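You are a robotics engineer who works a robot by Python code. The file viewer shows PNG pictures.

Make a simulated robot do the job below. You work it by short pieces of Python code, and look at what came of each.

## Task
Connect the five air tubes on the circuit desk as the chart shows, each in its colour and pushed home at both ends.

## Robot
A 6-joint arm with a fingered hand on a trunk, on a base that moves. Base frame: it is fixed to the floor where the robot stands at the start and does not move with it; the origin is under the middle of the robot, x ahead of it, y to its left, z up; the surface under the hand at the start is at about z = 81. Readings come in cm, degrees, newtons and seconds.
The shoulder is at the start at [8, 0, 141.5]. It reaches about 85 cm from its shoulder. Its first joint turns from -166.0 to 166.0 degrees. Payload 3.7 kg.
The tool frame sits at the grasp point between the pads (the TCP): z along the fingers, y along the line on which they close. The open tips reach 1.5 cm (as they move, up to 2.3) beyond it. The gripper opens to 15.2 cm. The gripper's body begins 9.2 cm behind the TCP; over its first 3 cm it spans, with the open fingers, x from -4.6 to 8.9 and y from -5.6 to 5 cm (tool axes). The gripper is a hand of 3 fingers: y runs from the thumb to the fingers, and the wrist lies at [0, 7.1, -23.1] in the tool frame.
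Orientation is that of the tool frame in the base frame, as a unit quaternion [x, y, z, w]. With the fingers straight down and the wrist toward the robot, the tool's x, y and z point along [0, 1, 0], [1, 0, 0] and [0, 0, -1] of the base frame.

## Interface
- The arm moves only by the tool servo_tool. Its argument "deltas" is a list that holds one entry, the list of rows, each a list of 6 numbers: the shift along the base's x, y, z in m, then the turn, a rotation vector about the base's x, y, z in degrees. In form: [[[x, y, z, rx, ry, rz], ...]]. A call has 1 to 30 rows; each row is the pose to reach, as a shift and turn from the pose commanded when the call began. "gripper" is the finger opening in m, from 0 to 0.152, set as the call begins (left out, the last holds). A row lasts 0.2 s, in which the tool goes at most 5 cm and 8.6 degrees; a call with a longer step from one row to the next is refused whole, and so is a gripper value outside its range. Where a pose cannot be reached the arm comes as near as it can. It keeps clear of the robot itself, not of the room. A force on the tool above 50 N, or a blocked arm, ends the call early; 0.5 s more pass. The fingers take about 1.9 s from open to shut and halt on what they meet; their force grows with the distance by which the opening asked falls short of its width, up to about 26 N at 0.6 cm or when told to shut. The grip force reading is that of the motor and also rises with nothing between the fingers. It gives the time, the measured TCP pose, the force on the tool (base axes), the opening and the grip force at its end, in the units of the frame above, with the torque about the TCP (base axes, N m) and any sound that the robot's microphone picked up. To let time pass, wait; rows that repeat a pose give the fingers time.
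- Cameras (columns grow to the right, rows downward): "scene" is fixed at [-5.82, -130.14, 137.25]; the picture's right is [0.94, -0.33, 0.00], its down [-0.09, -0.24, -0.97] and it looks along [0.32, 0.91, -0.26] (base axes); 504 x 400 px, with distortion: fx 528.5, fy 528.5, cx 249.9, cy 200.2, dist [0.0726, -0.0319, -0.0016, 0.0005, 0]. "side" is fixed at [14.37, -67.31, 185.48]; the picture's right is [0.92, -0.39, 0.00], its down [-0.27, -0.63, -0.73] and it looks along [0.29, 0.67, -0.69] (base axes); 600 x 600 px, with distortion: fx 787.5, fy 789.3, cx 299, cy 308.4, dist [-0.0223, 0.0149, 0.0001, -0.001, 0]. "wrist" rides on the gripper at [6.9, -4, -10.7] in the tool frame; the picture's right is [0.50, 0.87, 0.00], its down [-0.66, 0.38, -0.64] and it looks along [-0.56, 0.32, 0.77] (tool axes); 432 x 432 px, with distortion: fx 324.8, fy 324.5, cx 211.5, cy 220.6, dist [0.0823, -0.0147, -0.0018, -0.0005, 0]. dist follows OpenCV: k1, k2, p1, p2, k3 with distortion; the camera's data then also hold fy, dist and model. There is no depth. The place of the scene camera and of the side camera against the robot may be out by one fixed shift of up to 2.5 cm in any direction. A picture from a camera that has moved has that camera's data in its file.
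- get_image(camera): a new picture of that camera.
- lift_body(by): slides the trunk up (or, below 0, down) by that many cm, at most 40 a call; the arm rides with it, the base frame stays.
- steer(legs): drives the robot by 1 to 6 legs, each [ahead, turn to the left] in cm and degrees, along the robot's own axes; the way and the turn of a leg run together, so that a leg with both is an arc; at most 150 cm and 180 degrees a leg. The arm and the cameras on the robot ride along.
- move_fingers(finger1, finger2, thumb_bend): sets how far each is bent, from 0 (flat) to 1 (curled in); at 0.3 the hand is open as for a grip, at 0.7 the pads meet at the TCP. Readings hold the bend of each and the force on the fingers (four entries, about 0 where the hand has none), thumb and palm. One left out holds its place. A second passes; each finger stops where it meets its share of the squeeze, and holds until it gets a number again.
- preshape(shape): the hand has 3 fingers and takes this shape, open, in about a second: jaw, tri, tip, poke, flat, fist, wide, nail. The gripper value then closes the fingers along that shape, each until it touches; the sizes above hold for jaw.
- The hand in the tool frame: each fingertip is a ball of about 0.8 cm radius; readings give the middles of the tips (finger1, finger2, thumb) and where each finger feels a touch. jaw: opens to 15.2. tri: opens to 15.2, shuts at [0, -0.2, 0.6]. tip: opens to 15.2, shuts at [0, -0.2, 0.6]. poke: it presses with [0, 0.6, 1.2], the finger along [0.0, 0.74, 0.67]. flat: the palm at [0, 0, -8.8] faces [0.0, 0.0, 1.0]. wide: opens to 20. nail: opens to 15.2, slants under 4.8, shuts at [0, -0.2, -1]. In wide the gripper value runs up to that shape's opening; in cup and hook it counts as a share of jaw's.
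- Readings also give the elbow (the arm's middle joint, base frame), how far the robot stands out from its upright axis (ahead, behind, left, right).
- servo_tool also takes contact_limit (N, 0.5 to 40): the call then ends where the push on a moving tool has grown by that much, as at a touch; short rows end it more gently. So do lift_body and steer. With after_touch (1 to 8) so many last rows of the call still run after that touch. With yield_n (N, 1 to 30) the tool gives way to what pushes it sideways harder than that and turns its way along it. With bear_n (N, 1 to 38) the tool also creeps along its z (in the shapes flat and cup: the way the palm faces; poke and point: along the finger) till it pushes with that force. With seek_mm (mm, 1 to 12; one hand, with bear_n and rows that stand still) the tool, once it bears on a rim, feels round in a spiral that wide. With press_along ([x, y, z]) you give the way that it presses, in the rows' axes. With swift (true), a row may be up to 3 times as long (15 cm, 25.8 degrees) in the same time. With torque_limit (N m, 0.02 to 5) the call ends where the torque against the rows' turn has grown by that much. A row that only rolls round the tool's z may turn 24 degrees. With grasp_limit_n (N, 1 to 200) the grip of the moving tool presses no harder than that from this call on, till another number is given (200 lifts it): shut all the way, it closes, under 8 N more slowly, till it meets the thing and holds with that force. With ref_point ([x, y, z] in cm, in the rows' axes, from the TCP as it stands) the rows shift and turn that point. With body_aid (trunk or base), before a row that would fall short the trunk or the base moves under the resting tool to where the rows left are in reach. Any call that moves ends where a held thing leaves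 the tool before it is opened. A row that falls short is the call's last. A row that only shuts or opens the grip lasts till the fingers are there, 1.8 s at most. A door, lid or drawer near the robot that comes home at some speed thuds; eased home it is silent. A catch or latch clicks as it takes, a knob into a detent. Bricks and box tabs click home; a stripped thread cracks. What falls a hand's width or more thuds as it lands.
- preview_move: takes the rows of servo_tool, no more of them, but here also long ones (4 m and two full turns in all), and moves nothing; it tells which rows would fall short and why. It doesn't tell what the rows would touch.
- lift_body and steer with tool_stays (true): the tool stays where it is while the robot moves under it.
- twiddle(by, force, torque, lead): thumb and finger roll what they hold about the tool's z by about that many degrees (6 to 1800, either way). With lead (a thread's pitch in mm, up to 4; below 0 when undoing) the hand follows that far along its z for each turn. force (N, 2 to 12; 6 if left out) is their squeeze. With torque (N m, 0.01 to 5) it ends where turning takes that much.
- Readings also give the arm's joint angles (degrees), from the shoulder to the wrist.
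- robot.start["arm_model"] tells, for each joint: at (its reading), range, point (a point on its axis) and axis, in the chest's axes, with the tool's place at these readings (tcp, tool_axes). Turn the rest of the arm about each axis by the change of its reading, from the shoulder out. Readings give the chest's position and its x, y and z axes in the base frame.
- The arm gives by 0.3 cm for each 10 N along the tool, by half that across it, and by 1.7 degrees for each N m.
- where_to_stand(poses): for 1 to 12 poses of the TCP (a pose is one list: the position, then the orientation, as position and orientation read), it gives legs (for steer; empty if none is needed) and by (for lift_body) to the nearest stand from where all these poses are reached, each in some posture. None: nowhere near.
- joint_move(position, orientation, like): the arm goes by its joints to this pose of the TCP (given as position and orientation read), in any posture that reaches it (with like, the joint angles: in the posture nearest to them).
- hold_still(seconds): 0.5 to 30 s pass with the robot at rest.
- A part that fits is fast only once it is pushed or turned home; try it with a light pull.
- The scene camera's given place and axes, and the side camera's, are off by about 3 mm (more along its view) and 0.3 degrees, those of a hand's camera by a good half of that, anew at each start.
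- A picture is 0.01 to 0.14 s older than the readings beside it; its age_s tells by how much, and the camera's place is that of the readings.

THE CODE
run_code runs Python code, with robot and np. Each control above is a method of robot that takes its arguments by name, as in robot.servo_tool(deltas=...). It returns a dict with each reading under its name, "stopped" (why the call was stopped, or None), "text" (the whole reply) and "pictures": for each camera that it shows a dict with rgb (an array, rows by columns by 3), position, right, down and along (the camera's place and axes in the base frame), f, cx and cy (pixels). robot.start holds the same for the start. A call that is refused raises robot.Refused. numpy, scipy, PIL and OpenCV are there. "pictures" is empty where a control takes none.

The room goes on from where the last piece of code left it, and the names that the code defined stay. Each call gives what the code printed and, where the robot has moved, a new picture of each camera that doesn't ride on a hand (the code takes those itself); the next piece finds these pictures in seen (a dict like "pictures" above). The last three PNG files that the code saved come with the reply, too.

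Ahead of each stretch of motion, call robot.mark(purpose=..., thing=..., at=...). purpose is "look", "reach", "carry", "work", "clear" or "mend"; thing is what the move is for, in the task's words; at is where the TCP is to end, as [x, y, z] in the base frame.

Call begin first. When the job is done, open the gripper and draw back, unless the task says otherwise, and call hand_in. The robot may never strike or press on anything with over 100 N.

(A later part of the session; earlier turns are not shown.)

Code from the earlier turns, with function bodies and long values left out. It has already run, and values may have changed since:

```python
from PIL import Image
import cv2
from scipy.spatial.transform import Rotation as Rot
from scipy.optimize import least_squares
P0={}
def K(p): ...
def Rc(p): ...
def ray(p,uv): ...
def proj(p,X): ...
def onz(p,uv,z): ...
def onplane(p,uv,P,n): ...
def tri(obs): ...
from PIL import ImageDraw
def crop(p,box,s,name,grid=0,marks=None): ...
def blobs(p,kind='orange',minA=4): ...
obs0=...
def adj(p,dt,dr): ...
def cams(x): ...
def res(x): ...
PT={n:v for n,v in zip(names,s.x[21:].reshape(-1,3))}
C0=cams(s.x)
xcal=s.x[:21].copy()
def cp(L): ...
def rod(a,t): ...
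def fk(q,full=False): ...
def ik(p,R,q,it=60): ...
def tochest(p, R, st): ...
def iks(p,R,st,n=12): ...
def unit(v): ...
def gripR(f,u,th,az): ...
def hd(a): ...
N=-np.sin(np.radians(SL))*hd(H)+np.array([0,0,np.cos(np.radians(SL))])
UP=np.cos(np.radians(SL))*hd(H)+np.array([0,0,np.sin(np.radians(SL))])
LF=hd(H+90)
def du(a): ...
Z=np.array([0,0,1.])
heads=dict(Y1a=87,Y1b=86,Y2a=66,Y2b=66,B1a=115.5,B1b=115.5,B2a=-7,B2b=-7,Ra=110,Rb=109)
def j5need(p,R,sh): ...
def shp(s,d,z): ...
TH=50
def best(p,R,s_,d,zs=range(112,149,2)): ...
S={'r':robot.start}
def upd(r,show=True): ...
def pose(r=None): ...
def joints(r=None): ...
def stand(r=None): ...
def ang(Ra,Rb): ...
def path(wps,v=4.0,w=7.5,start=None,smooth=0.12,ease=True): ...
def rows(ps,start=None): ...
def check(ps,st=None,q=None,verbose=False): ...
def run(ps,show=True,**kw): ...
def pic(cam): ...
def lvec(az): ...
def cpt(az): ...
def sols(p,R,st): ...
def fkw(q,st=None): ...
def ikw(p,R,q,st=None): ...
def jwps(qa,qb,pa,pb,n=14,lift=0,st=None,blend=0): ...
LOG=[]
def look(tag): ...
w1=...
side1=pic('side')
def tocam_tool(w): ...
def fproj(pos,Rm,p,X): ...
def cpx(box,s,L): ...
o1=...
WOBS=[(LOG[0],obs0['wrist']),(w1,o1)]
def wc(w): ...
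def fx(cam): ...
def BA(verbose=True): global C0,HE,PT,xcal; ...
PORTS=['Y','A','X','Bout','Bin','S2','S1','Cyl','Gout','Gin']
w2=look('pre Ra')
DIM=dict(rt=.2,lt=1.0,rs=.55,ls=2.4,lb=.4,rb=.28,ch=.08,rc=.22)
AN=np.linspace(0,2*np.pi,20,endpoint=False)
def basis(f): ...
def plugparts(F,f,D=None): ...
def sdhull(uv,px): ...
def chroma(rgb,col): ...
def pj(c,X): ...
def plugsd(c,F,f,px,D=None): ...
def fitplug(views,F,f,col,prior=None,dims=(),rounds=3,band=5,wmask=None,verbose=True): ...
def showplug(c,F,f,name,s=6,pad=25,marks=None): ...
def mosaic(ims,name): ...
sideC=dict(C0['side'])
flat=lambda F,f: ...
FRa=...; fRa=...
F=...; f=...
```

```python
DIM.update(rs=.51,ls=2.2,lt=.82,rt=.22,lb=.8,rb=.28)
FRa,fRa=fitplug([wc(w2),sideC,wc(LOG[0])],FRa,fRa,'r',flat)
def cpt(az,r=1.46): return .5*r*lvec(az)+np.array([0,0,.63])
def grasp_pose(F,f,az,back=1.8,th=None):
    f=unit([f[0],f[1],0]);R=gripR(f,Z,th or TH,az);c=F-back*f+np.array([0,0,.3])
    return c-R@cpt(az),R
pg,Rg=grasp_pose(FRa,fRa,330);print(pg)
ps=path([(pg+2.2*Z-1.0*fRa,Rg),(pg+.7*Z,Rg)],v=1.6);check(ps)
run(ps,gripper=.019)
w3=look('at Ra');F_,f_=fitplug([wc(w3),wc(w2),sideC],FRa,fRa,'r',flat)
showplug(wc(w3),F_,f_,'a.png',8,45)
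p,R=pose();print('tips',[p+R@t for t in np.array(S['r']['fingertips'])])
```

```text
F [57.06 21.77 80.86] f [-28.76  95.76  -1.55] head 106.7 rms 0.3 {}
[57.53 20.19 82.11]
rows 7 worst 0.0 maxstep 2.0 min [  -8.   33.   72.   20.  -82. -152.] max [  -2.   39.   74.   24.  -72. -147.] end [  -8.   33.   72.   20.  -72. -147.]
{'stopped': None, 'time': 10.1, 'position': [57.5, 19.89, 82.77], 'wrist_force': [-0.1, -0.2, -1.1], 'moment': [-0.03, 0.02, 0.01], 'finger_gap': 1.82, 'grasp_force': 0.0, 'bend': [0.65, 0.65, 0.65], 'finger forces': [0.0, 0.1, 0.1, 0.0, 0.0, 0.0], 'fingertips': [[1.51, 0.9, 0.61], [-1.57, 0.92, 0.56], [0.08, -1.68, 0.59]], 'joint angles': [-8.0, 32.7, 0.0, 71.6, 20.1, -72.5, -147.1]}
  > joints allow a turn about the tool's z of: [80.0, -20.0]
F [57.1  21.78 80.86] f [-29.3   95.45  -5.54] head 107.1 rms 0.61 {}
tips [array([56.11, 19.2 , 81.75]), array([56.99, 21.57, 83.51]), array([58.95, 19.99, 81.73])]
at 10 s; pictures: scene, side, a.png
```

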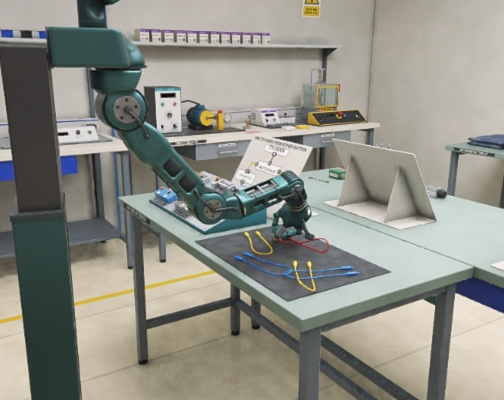

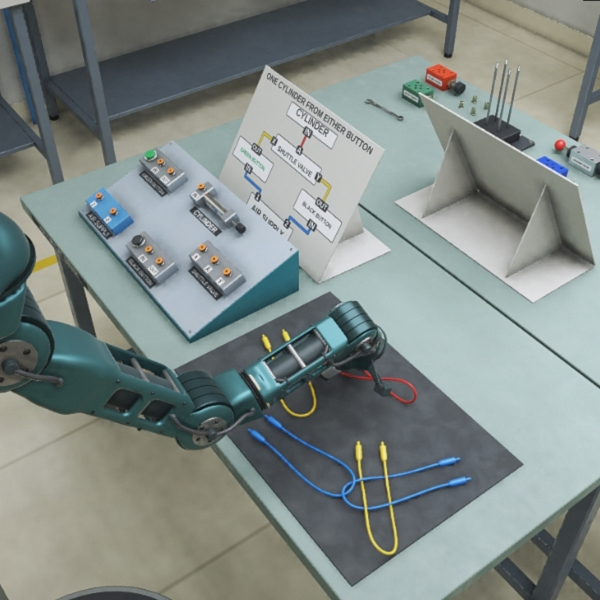

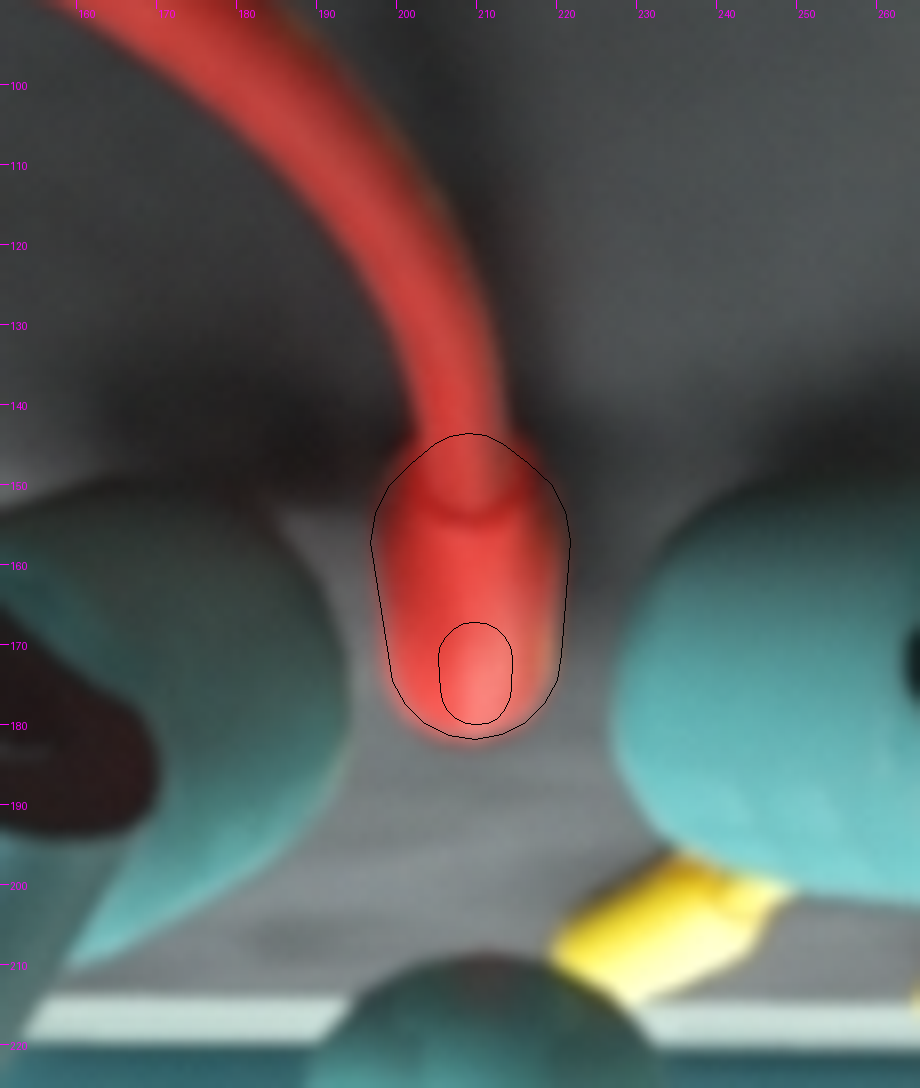

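```python
p,R=pose()
tgt=pg.copy();tgt[:2]=p[:2]+.4*fRa[:2]
ps=[(np.r_[tgt[:2],z],R) for z in (82.5,82.25,82.1,81.95,81.8,81.65)]
run(ps,contact_limit=2.5)
w4=look('touch Ra')
showplug(wc(w4),F_,fRa,'a.png',8,45)
p,R=pose();print('tips',[p+R@t for t in np.array(S['r']['fingertips'])])
```

```text
{'stopped': "stopped in row 4: the force on the tool changed by as much as was asked; the commanded pose now lies on the row's line, as far along as the tool got", 'time': 11.3, 'position': [57.36, 20.21, 82.47], 'wrist_force': [0.3, -0.5, 2.3], 'moment': [0.02, -0.06, -0.04], 'finger_gap': 1.72, 'grasp_force': 0.1, 'bend': [0.65, 0.65, 0.66], 'finger forces': [0.0, 0.0, 0.0, 0.0, 1.7, 0.0], 'fingertips': [[1.51, 0.9, 0.61], [-1.57, 0.92, 0.56], [0.08, -1.68, 0.59]], 'joint angles': [-8.5, 32.5, 0.0, 71.2, 19.9, -71.6, -146.8]}
  > touch: [-, -, [0.5, -1.96, 1.61]]
  > joints allow a turn about the tool's z of: [80.0, -20.0]
  > stopped in row 4: the force on the tool changed by as much as was asked; the commanded pose now lies on the row's line, as far along as the tool got
tips [array([55.97, 19.51, 81.45]), array([56.84, 21.89, 83.21]), array([58.81, 20.31, 81.44])]
at 11 s; pictures: scene, side, a.png
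```

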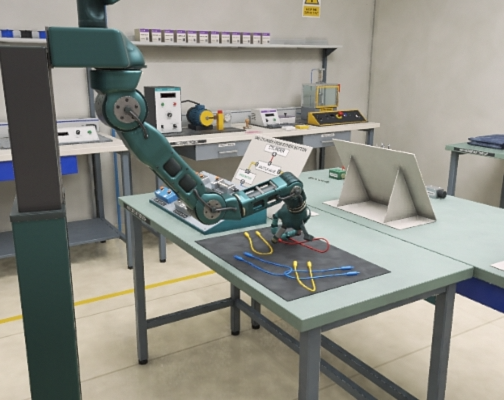

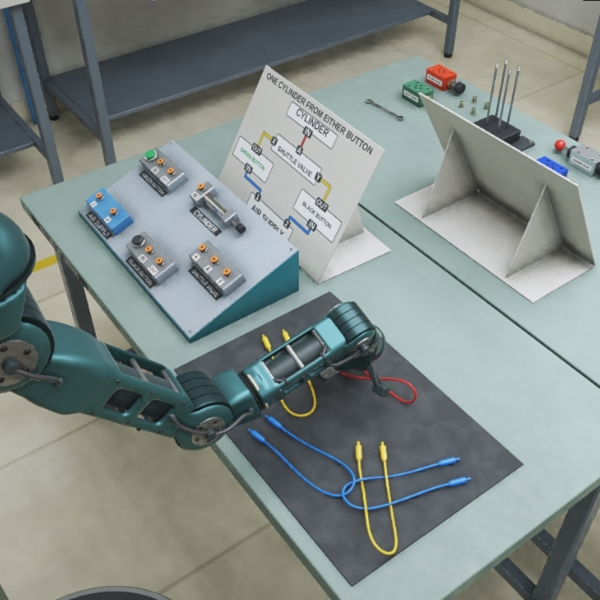

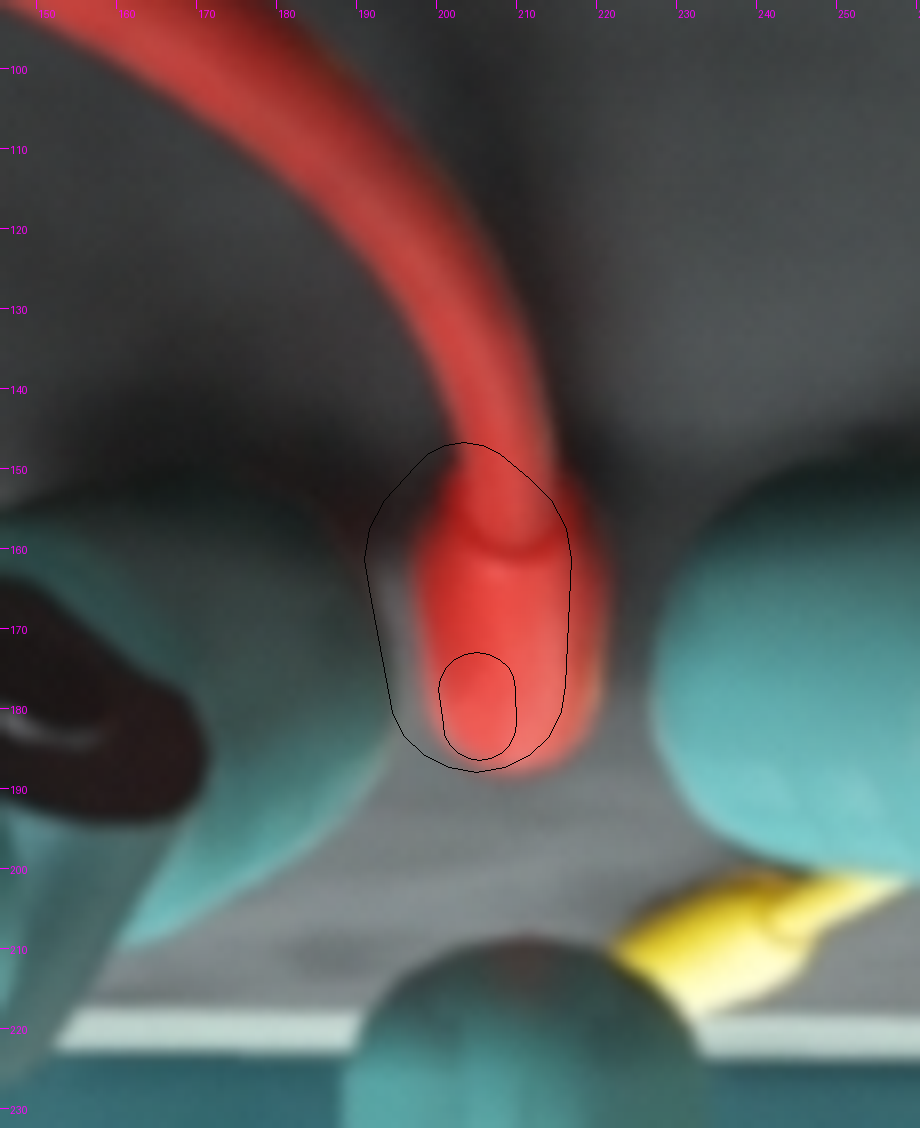

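```python
wt=tocam_tool(w4);print(proj(wt,[[.5,-1.96,1.61],[.08,-1.68,.59],[1.51,.9,.61]]))
upd(robot.servo_tool(deltas=[[[0]*6]*4],gripper=.003,grasp_limit_n=12,bear_n=3,press_along=[0,0,-1]))
w5=look('closed Ra')
crop(w5,(140,100,280,250),7,'a.png',10)
p,R=pose();print('tips',[p+R@t for t in np.array(S['r']['fingertips'])])
```

```text
[[174.52 150.25]
 [174.09 174.25]
 [248.35 175.18]]
{'stopped': None, 'time': 13.2, 'position': [57.43, 20.56, 82.43], 'wrist_force': [-0.3, 0.2, 3.3], 'moment': [0.03, -0.02, 0.0], 'finger_gap': 0.62, 'grasp_force': 12.0, 'bend': [0.7, 0.72, 0.68], 'finger forces': [10.4, 0.1, 0.0, 0.0, 13.4, 0.1], 'fingertips': [[0.8, 0.52, 0.48], [-0.49, 0.21, 0.23], [0.03, -0.78, 0.46]], 'joint angles': [-8.6, 32.4, 0.0, 71.0, 20.0, -71.4, -146.8]}
  > mean force: [-0.63, 0.07, 3.24]
  > touch: [[0.65, 0.02, 1.06], -, [0.24, -0.6, 0.8]]
  > joints allow a turn about the tool's z of: [80.0, -20.0]
tips [array([56.62, 20.29, 81.78]), array([57.33, 21.11, 82.59]), array([58.07, 20.73, 81.81])]
at 14 s; pictures: scene, side, a.png
```

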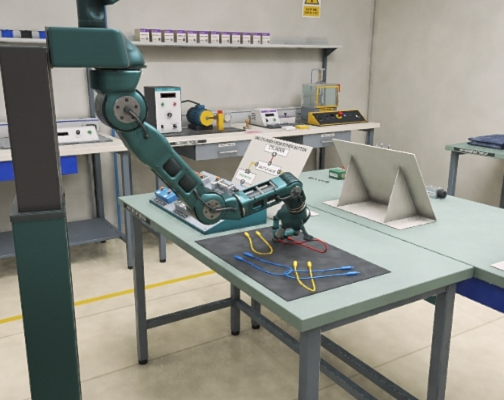

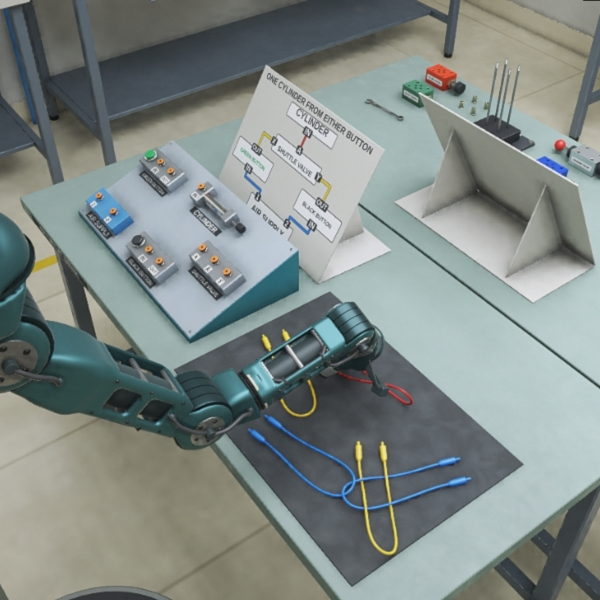

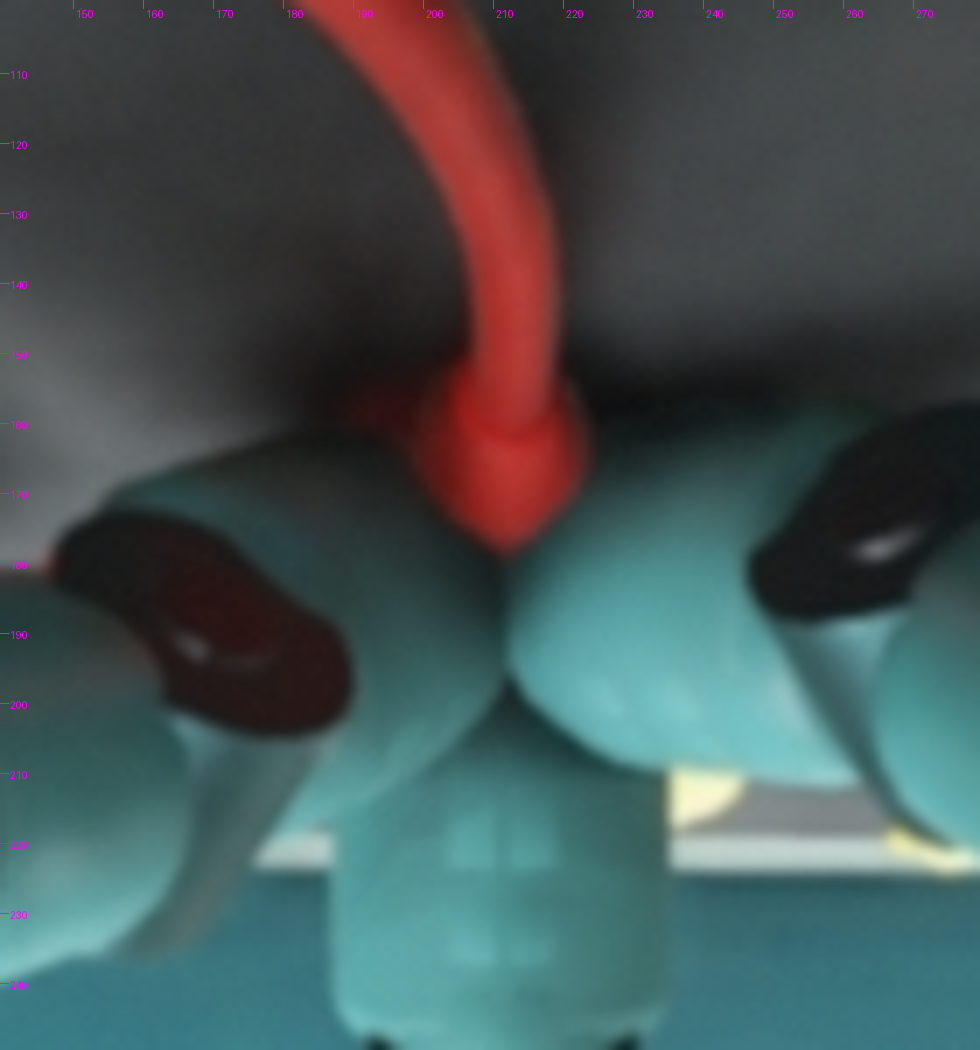

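```python
robot.mark(purpose='mend',thing='red tube, first end',at=[57.5,20.3,82.1])
upd(robot.servo_tool(deltas=[[[0,0,.001,0,0,0]]*2],gripper=.017))
upd(robot.servo_tool(deltas=[[[0]*6]*6],bear_n=11,press_along=[0,0,-1]))
w6=look('preload Ra')
crop(w6,(140,100,280,250),7,'a.png',10)
```

```text
{'stopped': None, 'time': 14.4, 'position': [57.4, 20.45, 82.28], 'wrist_force': [0.1, 0.5, 0.9], 'moment': [0.04, -0.02, 0.0], 'finger_gap': 1.75, 'grasp_force': 0.2, 'bend': [0.66, 0.66, 0.65], 'finger forces': [0.0, 0.1, 0.1, 0.1, 1.0, 0.0], 'fingertips': [[1.51, 0.82, 0.57], [-1.45, 0.81, 0.6], [-0.02, -1.68, 0.61]], 'joint angles': [-8.6, 32.5, 0.0, 70.9, 19.9, -71.5, -146.8]}
  > touch: [-, -, [0.49, -1.76, 1.6]]
  > joints allow a turn about the tool's z of: [80.0, -20.0]
{'stopped': None, 'time': 16.1, 'position': [57.37, 20.54, 82.28], 'wrist_force': [-0.8, 0.1, 10.9], 'moment': [0.03, -0.03, 0.01], 'finger_gap': 1.75, 'grasp_force': 0.1, 'bend': [0.66, 0.66, 0.65], 'finger forces': [3.1, 0.0, 0.1, 0.0, 7.8, 0.0], 'fingertips': [[1.51, 0.82, 0.57], [-1.45, 0.81, 0.6], [-0.02, -1.68, 0.61]], 'joint angles': [-8.5, 32.5, 0.0, 70.4, 20.3, -70.6, -147.1]}
  > mean force: [0.25, -0.36, 8.37]
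  > touch: [[1.61, 0.25, 1.53], -, [0.51, -1.71, 1.48]]
  > joints allow a turn about the tool's z of: [80.0, -20.0]
at 16 s; pictures: scene, side, a.png
```

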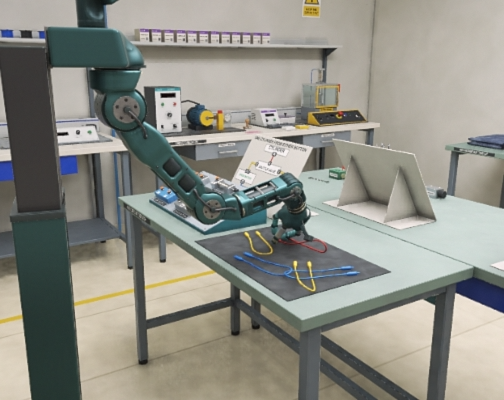

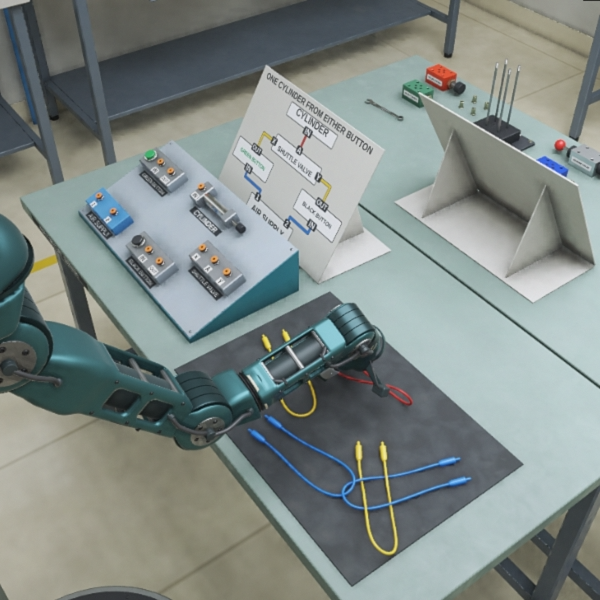

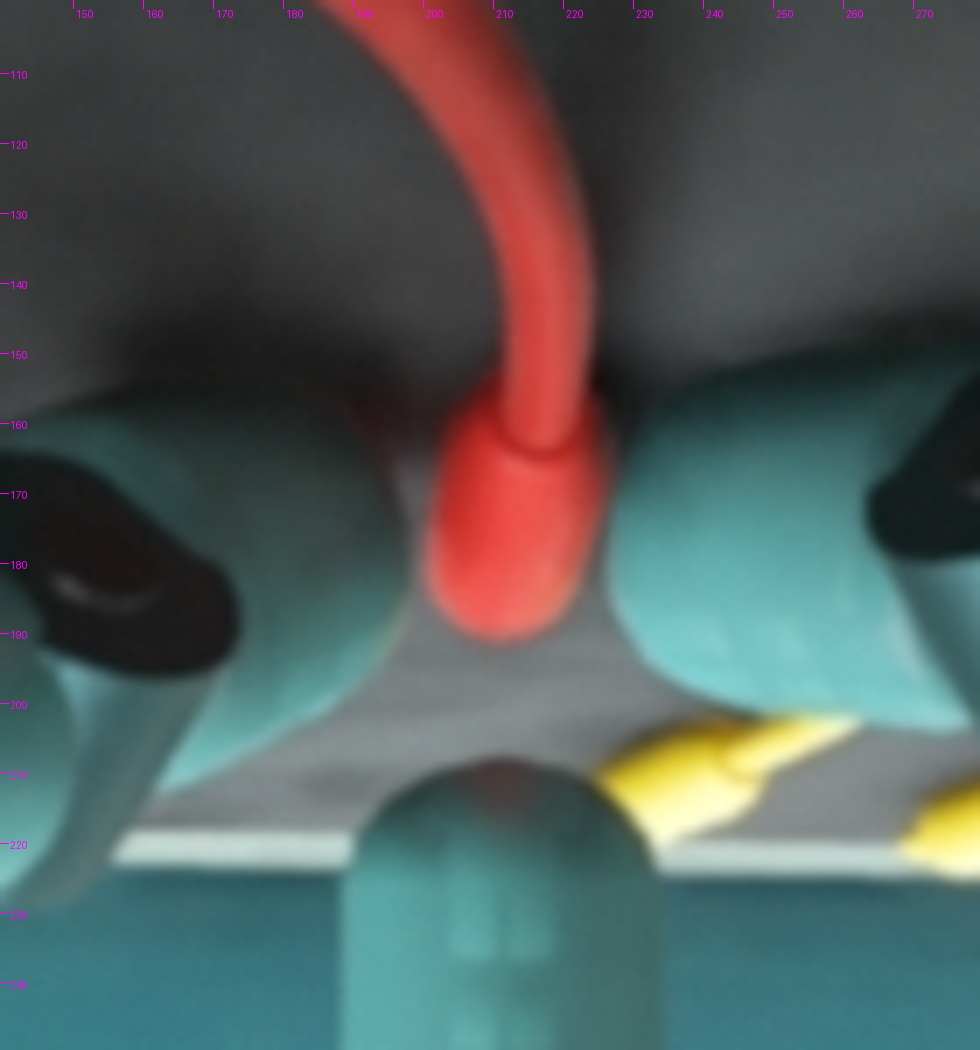

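```python
upd(robot.servo_tool(deltas=[[[0]*6]*3],gripper=.006,grasp_limit_n=12,bear_n=11,press_along=[0,0,-1]))
w7=look('closed Ra')
crop(w7,(140,100,280,250),7,'a.png',10)
```

```text
{'stopped': None, 'time': 17.1, 'position': [57.58, 20.37, 82.02], 'wrist_force': [2.0, -1.8, 8.8], 'moment': [0.0, -0.02, -0.04], 'finger_gap': 1.1, 'grasp_force': 12.3, 'bend': [0.69, 0.72, 0.67], 'finger forces': [9.7, 6.6, 0.1, 0.0, 12.7, 0.0], 'fingertips': [[0.91, 0.55, 0.48], [-0.43, 0.25, 0.2], [-0.03, -1.0, 0.45]], 'joint angles': [-8.5, 32.5, 0.0, 70.0, 20.3, -70.2, -147.3]}
  > mean force: [3.02, -0.6, 7.99]
  > touch: [[0.78, -0.07, 0.61], [-0.16, 0.0, 0.81], [0.26, -0.7, 0.57]]
  > joints allow a turn about the tool's z of: [80.0, -20.0]
at 17 s; pictures: scene, side, a.png
```

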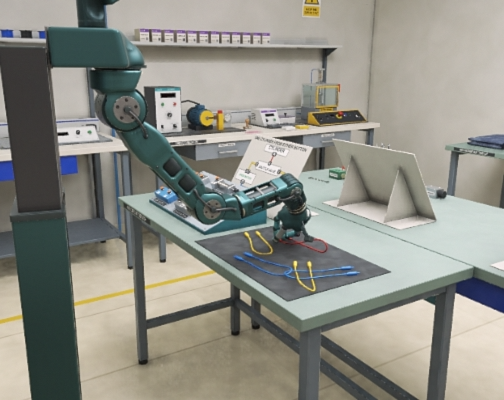

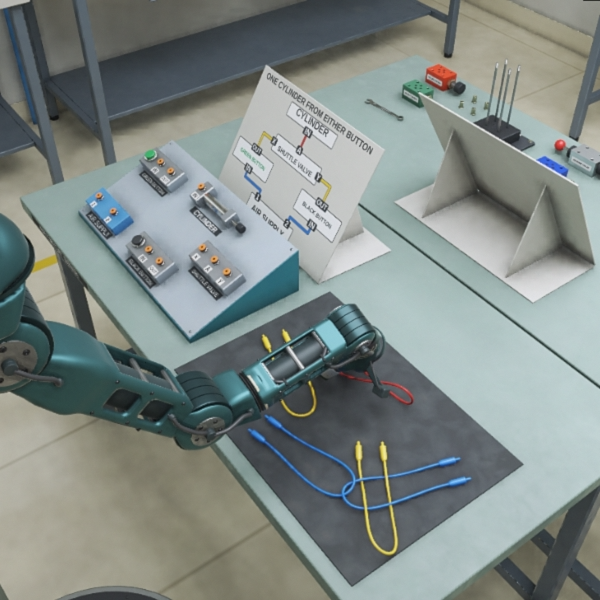

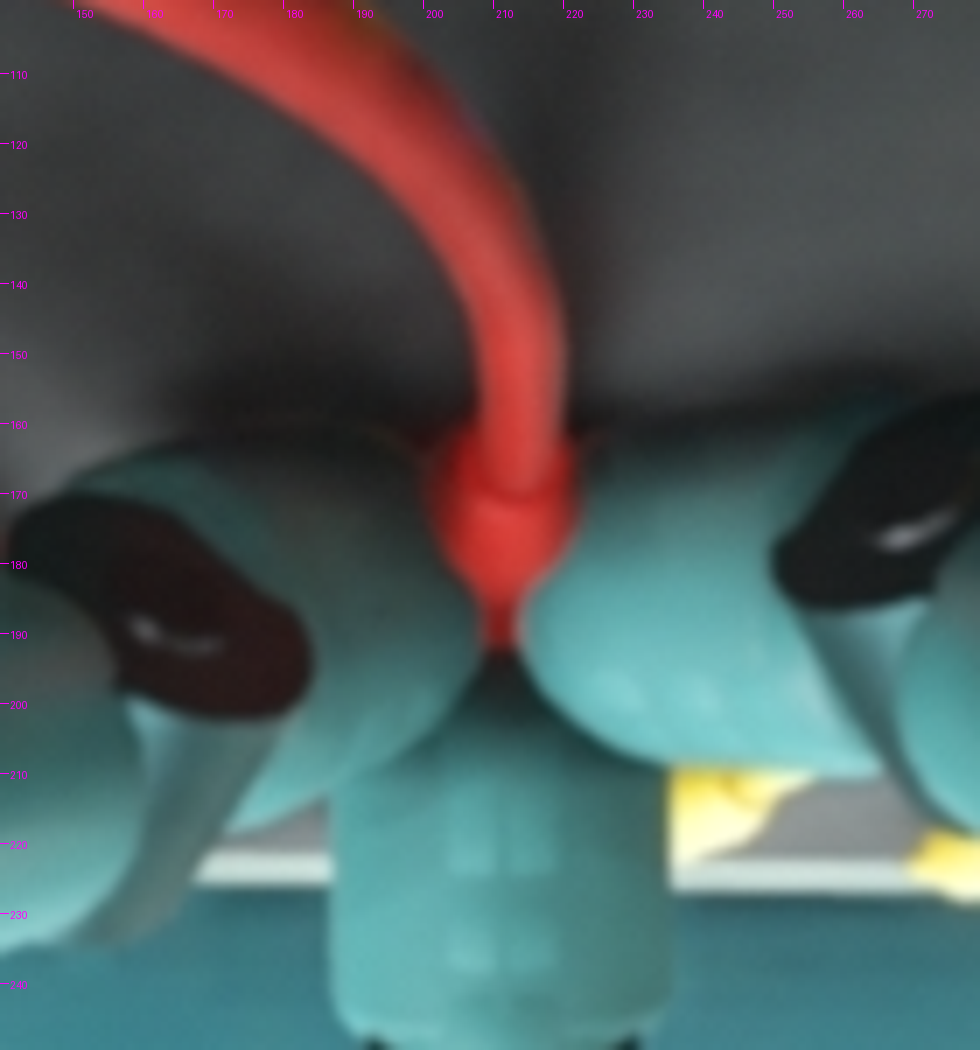

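```python
robot.mark(purpose='carry',thing='red tube, first end',at=[45,45.7,92])
upd(robot.servo_tool(deltas=[[[0,0,z/100,0,0,0] for z in(.3,.7,1.3,2.1,3.0)]]))
w8=look('lifted Ra')
crop(w8,(140,100,280,250),7,'a.png',10);crop(pic('scene'),(250,190,340,260),12,'c.png',20)
```

```text
{'stopped': 'stopped in row 5: the held thing left the tool; the commanded pose is now the measured one', 'time': 18.7, 'position': [57.21, 20.39, 83.88], 'wrist_force': [0.3, 0.7, -0.3], 'moment': [-0.01, 0.04, -0.02], 'finger_gap': 0.78, 'grasp_force': 7.5, 'bend': [0.71, 0.71, 0.68], 'finger forces': [0.0, 0.0, 0.0, 0.0, 0.1, 0.0], 'fingertips': [[0.65, 0.34, 0.39], [-0.62, 0.3, 0.38], [0.04, -0.84, 0.37]], 'joint angles': [-8.6, 32.6, 0.0, 74.4, 19.5, -74.9, -145.5]}
  > joints allow a turn about the tool's z of: [90.0, -20.0]
  > stopped in row 5: the held thing left the tool; the commanded pose is now the measured one
at 20 s; pictures: scene, side, a.png, c.png
```

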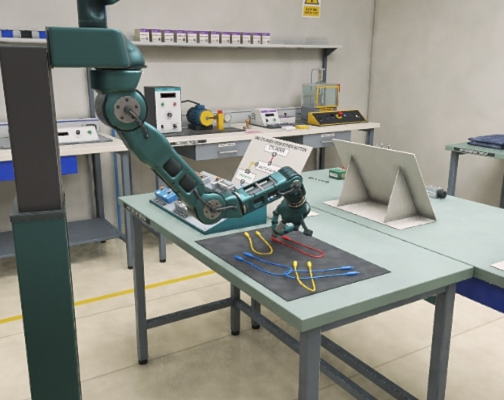

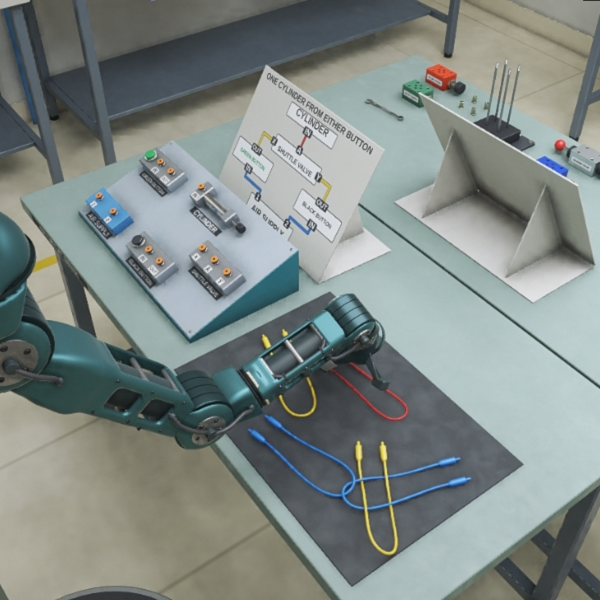

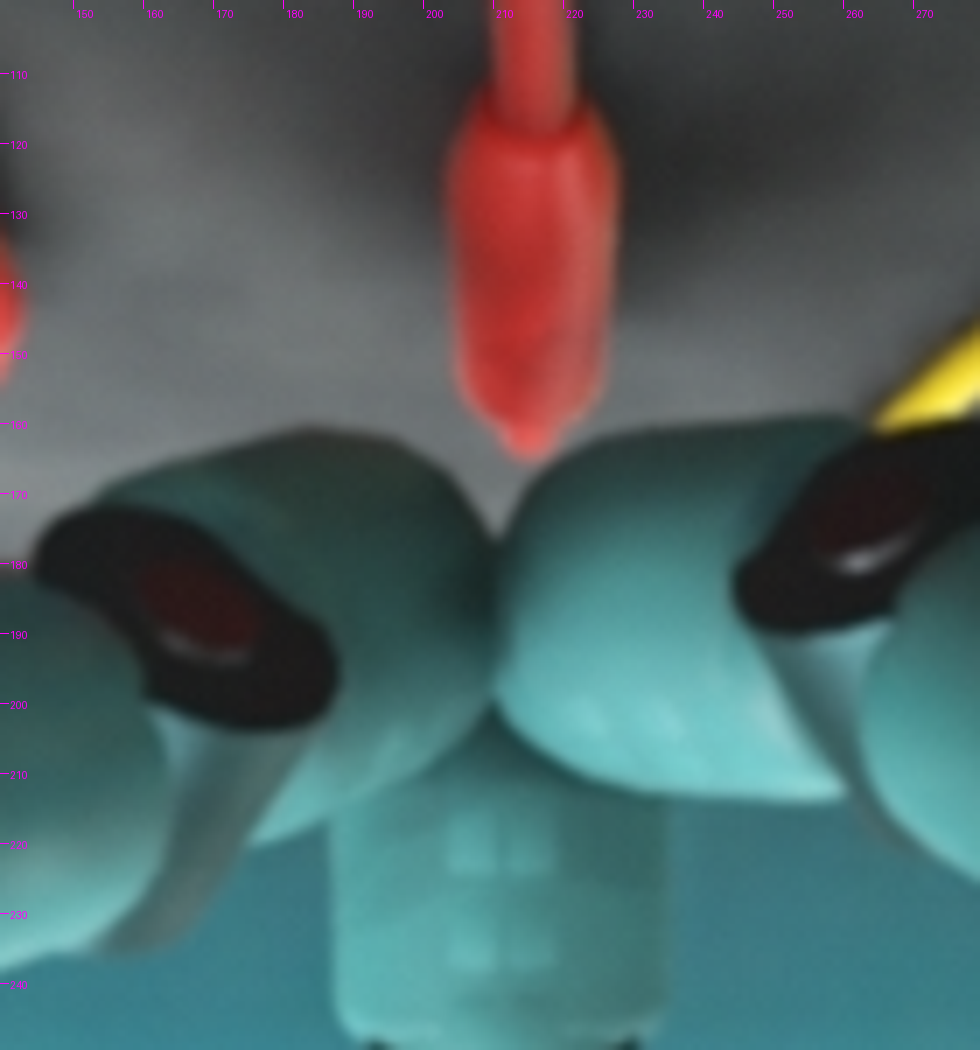

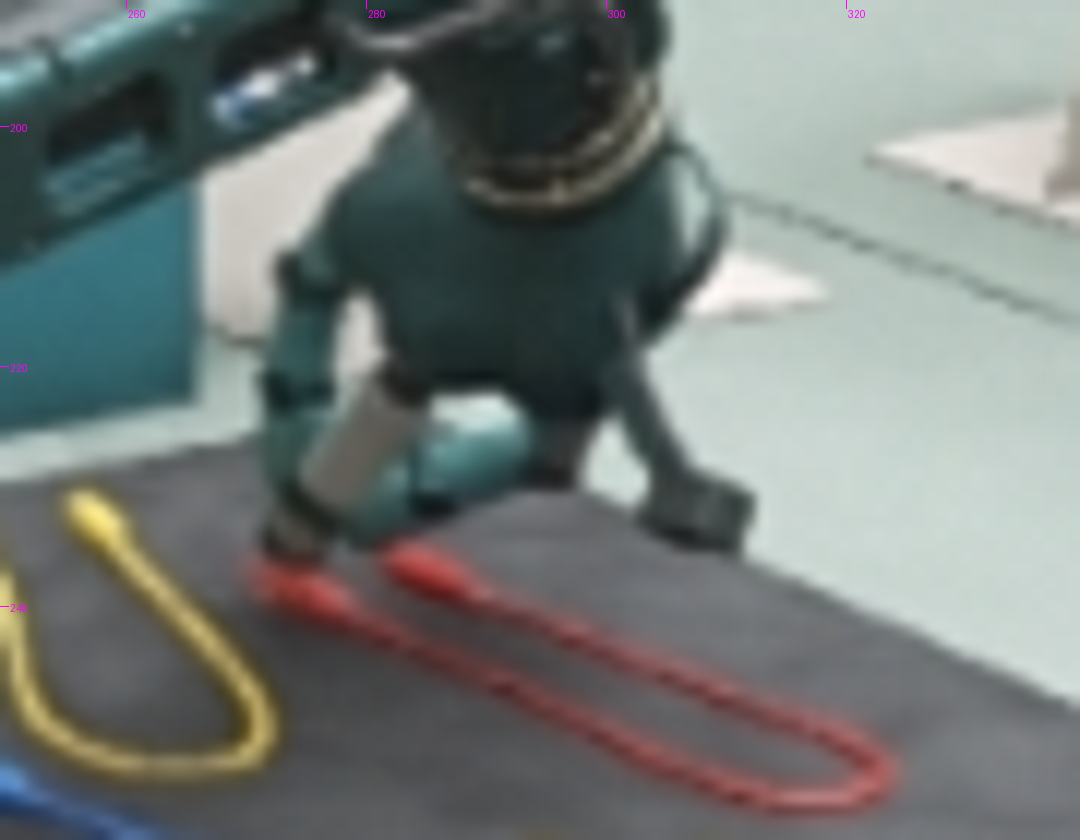

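```python
F_,f_=fitplug([wc(w8)],FRa,fRa,'r',lambda F,f:np.array([f[2]/.002,(F[2]-80.86)/.01,(F-FRa)@fRa/.2]))
print(FRa,fRa)
robot.mark(purpose='mend',thing='red tube, first end',at=[57.5,20.3,82.1])
p,R=pose()
# lateral offset of plug from the hand's middle plane, taken in the camera's own frame
c=wc(w8);m=unit(np.cross(Z,fRa));lat=(F_-1.8*f_-c['position'])@m+0.0;print('lat',lat)
R2=Rot.from_rotvec(np.radians(-2)*fRa).as_matrix()@R
d=lat*m
ps=[(p+d-.3*Z,R2)]+[(p+d-z*Z,R2) for z in(.7,1.1,1.4,1.6,1.8,2.0,2.2,2.4)]
run(ps,gripper=.018,grasp_limit_n=9,contact_limit=8)
w9=look('preload Ra');crop(w9,(140,100,280,250),7,'a.png',10)
```

```text
F [56.38 22.48 80.86] f [-28.87  94.66  14.33] head 107.0 rms 1.66 {}
[57.06 21.77 80.86] [-0.29  0.96 -0.02]
lat 0.19341841126585435
{'stopped': "stopped in row 9: the force on the tool changed by as much as was asked; the commanded pose now lies on the row's line, as far along as the tool got", 'time': 22.4, 'position': [57.13, 20.35, 82.38], 'wrist_force': [1.3, 0.6, 1.6], 'moment': [0.03, -0.03, 0.0], 'finger_gap': 1.7, 'grasp_force': 0.1, 'bend': [0.66, 0.65, 0.65], 'finger forces': [1.5, 0.0, 0.1, 0.1, 0.9, 0.0], 'fingertips': [[1.41, 0.82, 0.62], [-1.51, 0.79, 0.64], [0.03, -1.63, 0.54]], 'joint angles': [-8.4, 30.5, 0.0, 74.0, 20.3, -70.5, -147.3]}
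  > touch: [[1.62, 0.25, 1.5], -, [0.45, -1.89, 1.62]]
  > joints allow a turn about the tool's z of: [90.0, -20.0]
  > stopped in row 9: the force on the tool changed by as much as was asked; the commanded pose now lies on the row's line, as far along as the tool got
at 22 s; pictures: scene, side, a.png
```

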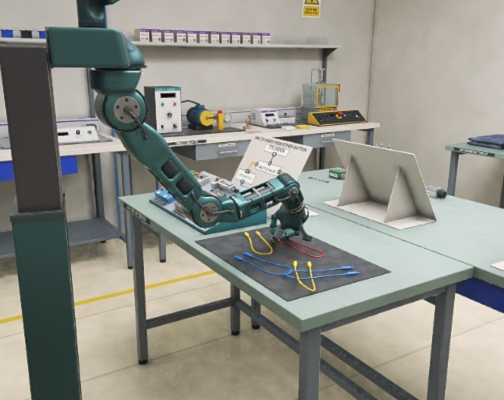

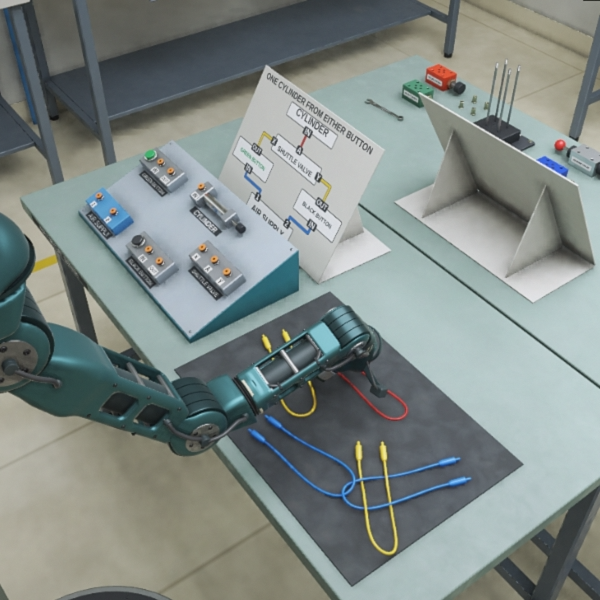

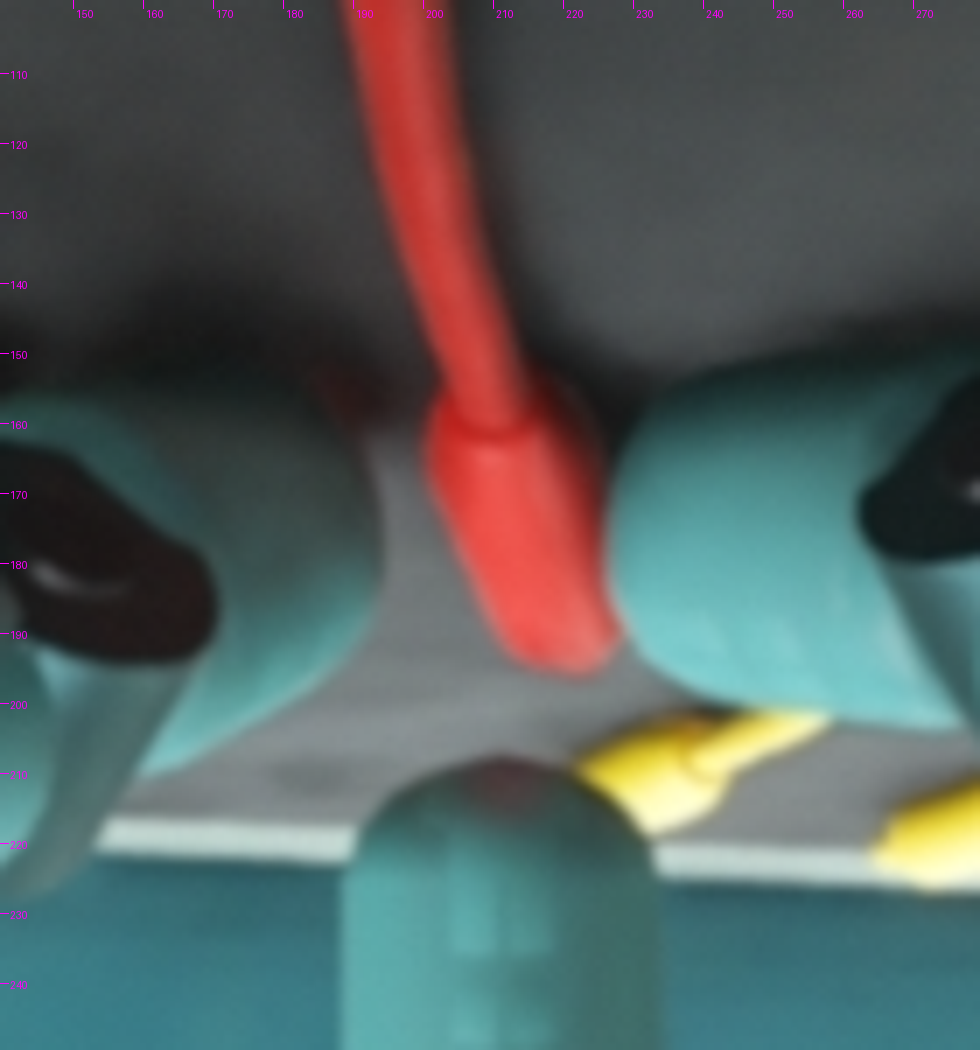

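```python
soft=lambda F,f:np.array([f[2]/.02,(F[2]-80.86)/.1])
for w in(w3,w4,w6,w8,w9):
    c=tocam_tool(w);c['position']=np.array([6.9,-4,-10.75]);c=wc(c)
    R=w['tcp'][1];up=R.T@Z
    f0=R.T@fRa;best_=None
    for bk in(-.7,0,.7):
        F0=cpt(330,1.6)+(1.8+bk)*f0-up*(.5 if w is not w8 else 2.0)-(0.5*up if w is w3 else 0)
        F,f=fitplug([c],F0,f0,'r',lambda F,f:np.array([(f@up)/.03]),verbose=False)
        d=F-cpt(330,1.6);print(w['tag'],'ahead %.2f left %.2f up %.2f'%(d@f0,d@np.cross(up,f0),d@up),'yaw %.1f pitch %.1f'%(np.degrees(np.arcsin(f@np.cross(up,f0))),np.degrees(np.arcsin(f@up))))
    if w is w8: i8=showplug(c,F,f,None,7,20)
mosaic([i8,showplug(c,F,f,None,7,20)],'a.png');crop(pic('scene'),(255,210,315,260),16,'c.png',10)
```

```text
at Ra ahead 3.58 left -0.09 up -1.38 yaw 0.6 pitch 2.8
at Ra ahead 3.61 left -0.09 up -1.39 yaw 0.5 pitch 2.8
at Ra ahead 3.61 left -0.09 up -1.39 yaw 0.4 pitch 2.9
touch Ra ahead 3.03 left -0.11 up -0.90 yaw 0.5 pitch 1.6
touch Ra ahead 3.03 left -0.11 up -0.90 yaw 0.4 pitch 1.7
touch Ra ahead 3.05 left -0.11 up -0.91 yaw 0.4 pitch 1.9
preload Ra ahead 2.71 left -0.01 up -0.66 yaw -3.8 pitch 1.4
preload Ra ahead 2.65 left -0.01 up -0.66 yaw -3.7 pitch 0.4
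preload Ra ahead 2.65 left -0.01 up -0.66 yaw -3.7 pitch 0.1
lifted Ra ahead 2.77 left 0.20 up -2.22 yaw 0.2 pitch 11.2
lifted Ra ahead 2.77 left 0.20 up -2.22 yaw 0.2 pitch 11.2
lifted Ra ahead 2.77 left 0.20 up -2.22 yaw 0.2 pitch 11.2
preload Ra ahead 4.43 left 0.36 up -0.96 yaw 10.5 pitch 12.5
preload Ra ahead 4.43 left 0.36 up -0.96 yaw 10.5 pitch 12.5
preload Ra ahead 4.43 left 0.36 up -0.96 yaw 10.5 pitch 12.6
at 22 s; pictures: a.png, c.png
```

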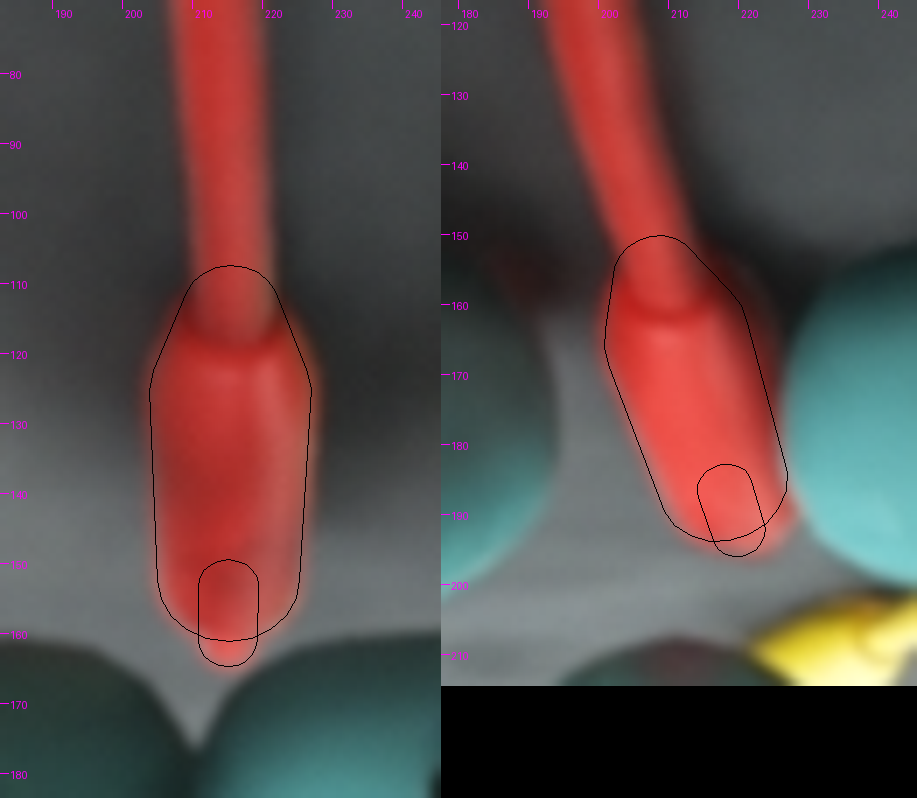

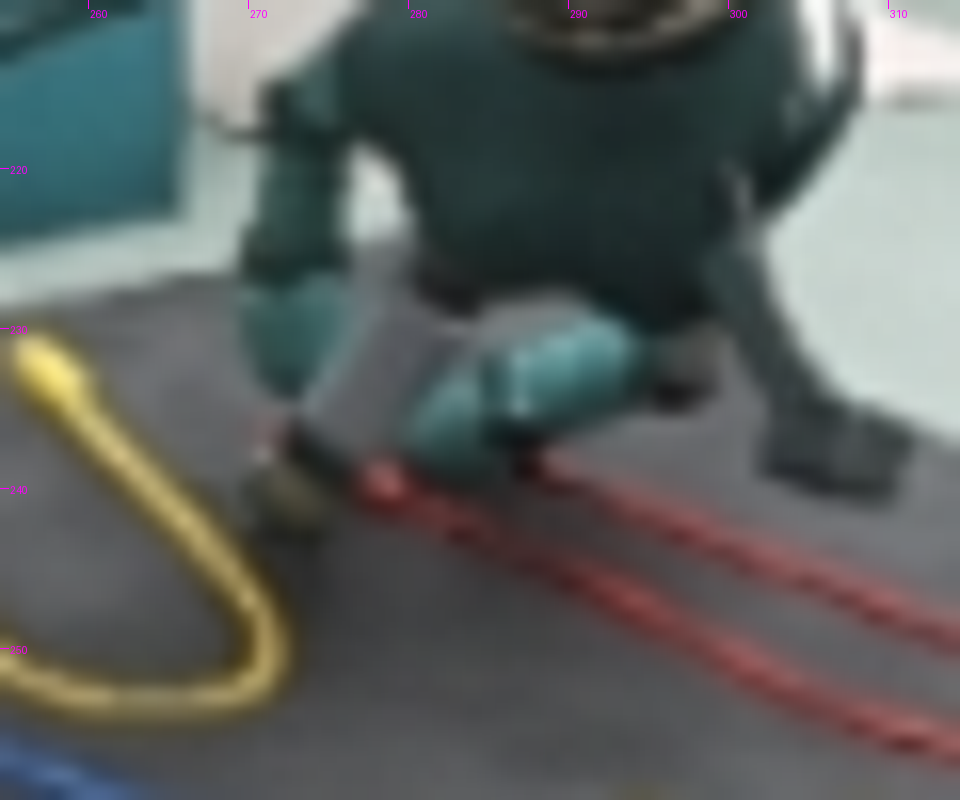

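```python
sd_=fx('side');sc_=fx('scene')
crop(sd_,(300,320,440,440),8,'a.png',10);crop(sc_,(260,220,340,270),14,'b.png',10);crop(w9,(0,0,432,300),3,'c.png',20)
def ridge(c,col,box,thr=30):
    ch=chroma(c['rgb'],col);pts=[]
    for x in range(box[0],box[2],3):
        v=ch[box[1]:box[3],x]
        for y in range(1,len(v)-1):
            if v[y]>thr and v[y]>=v[y-1] and v[y]>v[y+1]: pts.append((x,box[1]+y+.5*(v[y-1]-v[y+1])/(v[y-1]-2*v[y]+v[y+1])))
    return pts
for uv in ridge(sc_,'r',(284,225,328,265),25):
    o,d=ray(sc_,uv);zs=np.arange(80.3,85,.1);X=np.array([o+d*(z-o[2])/d[2] for z in zs]);u=pj(sd_,X)
    v=cv2.remap(chroma(sd_['rgb'],'r').astype(np.float32),u[:,0].astype(np.float32)[None],u[:,1].astype(np.float32)[None],cv2.INTER_LINEAR)[0]
    print(np.round(uv,1),X[v.argmax()],v.max().round())
```

```text
[284.  242.4] [57.92 16.29 81.2 ] 1.0
[290.  245.3] [59.22 14.44 80.7 ] 54.0
[293. 241.] [58.4  10.42 83.6 ] 59.0
[293.  246.7] [59.59 12.93 80.7 ] 51.0
[296. 242.] [58.55  8.52 83.9 ] 79.0
[296.  248.2] [59.93 11.37 80.7 ] 76.0
[299.  243.1] [58.77  6.8  84.1 ] 71.0
[299.  250.1] [60.25  9.82 80.6 ] 76.0
[302.  244.4] [59.02  5.2  84.2 ] 78.0
[302.  251.6] [60.47  8.1  80.7 ] 82.0
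[305.  245.4] [59.26  3.63 84.4 ] 81.0
[305. 253.] [60.73  6.48 80.8 ] 74.0
[308.  246.8] [59.72  2.52 84.3 ] 84.0
[308.  254.3] [61.23  5.41 80.7 ] 85.0
[311.  247.9] [60.4   1.88 84.1 ] 80.0
[311.  255.1] [61.68  4.27 80.8 ] 80.0
[314.  249.1] [64.96  8.95 80.7 ] 82.0
[314. 256.] [62.45  3.8  80.6 ] 74.0
[317. 250.] [65.35  7.66 80.8 ] 88.0
[317.  256.2] [63.24  3.36 80.6 ] 72.0
[320.  251.3] [63.36  1.79 82.7 ] 87.0
[320.  255.8] [64.12  3.14 80.7 ] 86.0
[323.  253.9] [65.57  4.03 80.8 ] 95.0
at 22 s; pictures: a.png, b.png, c.png
```

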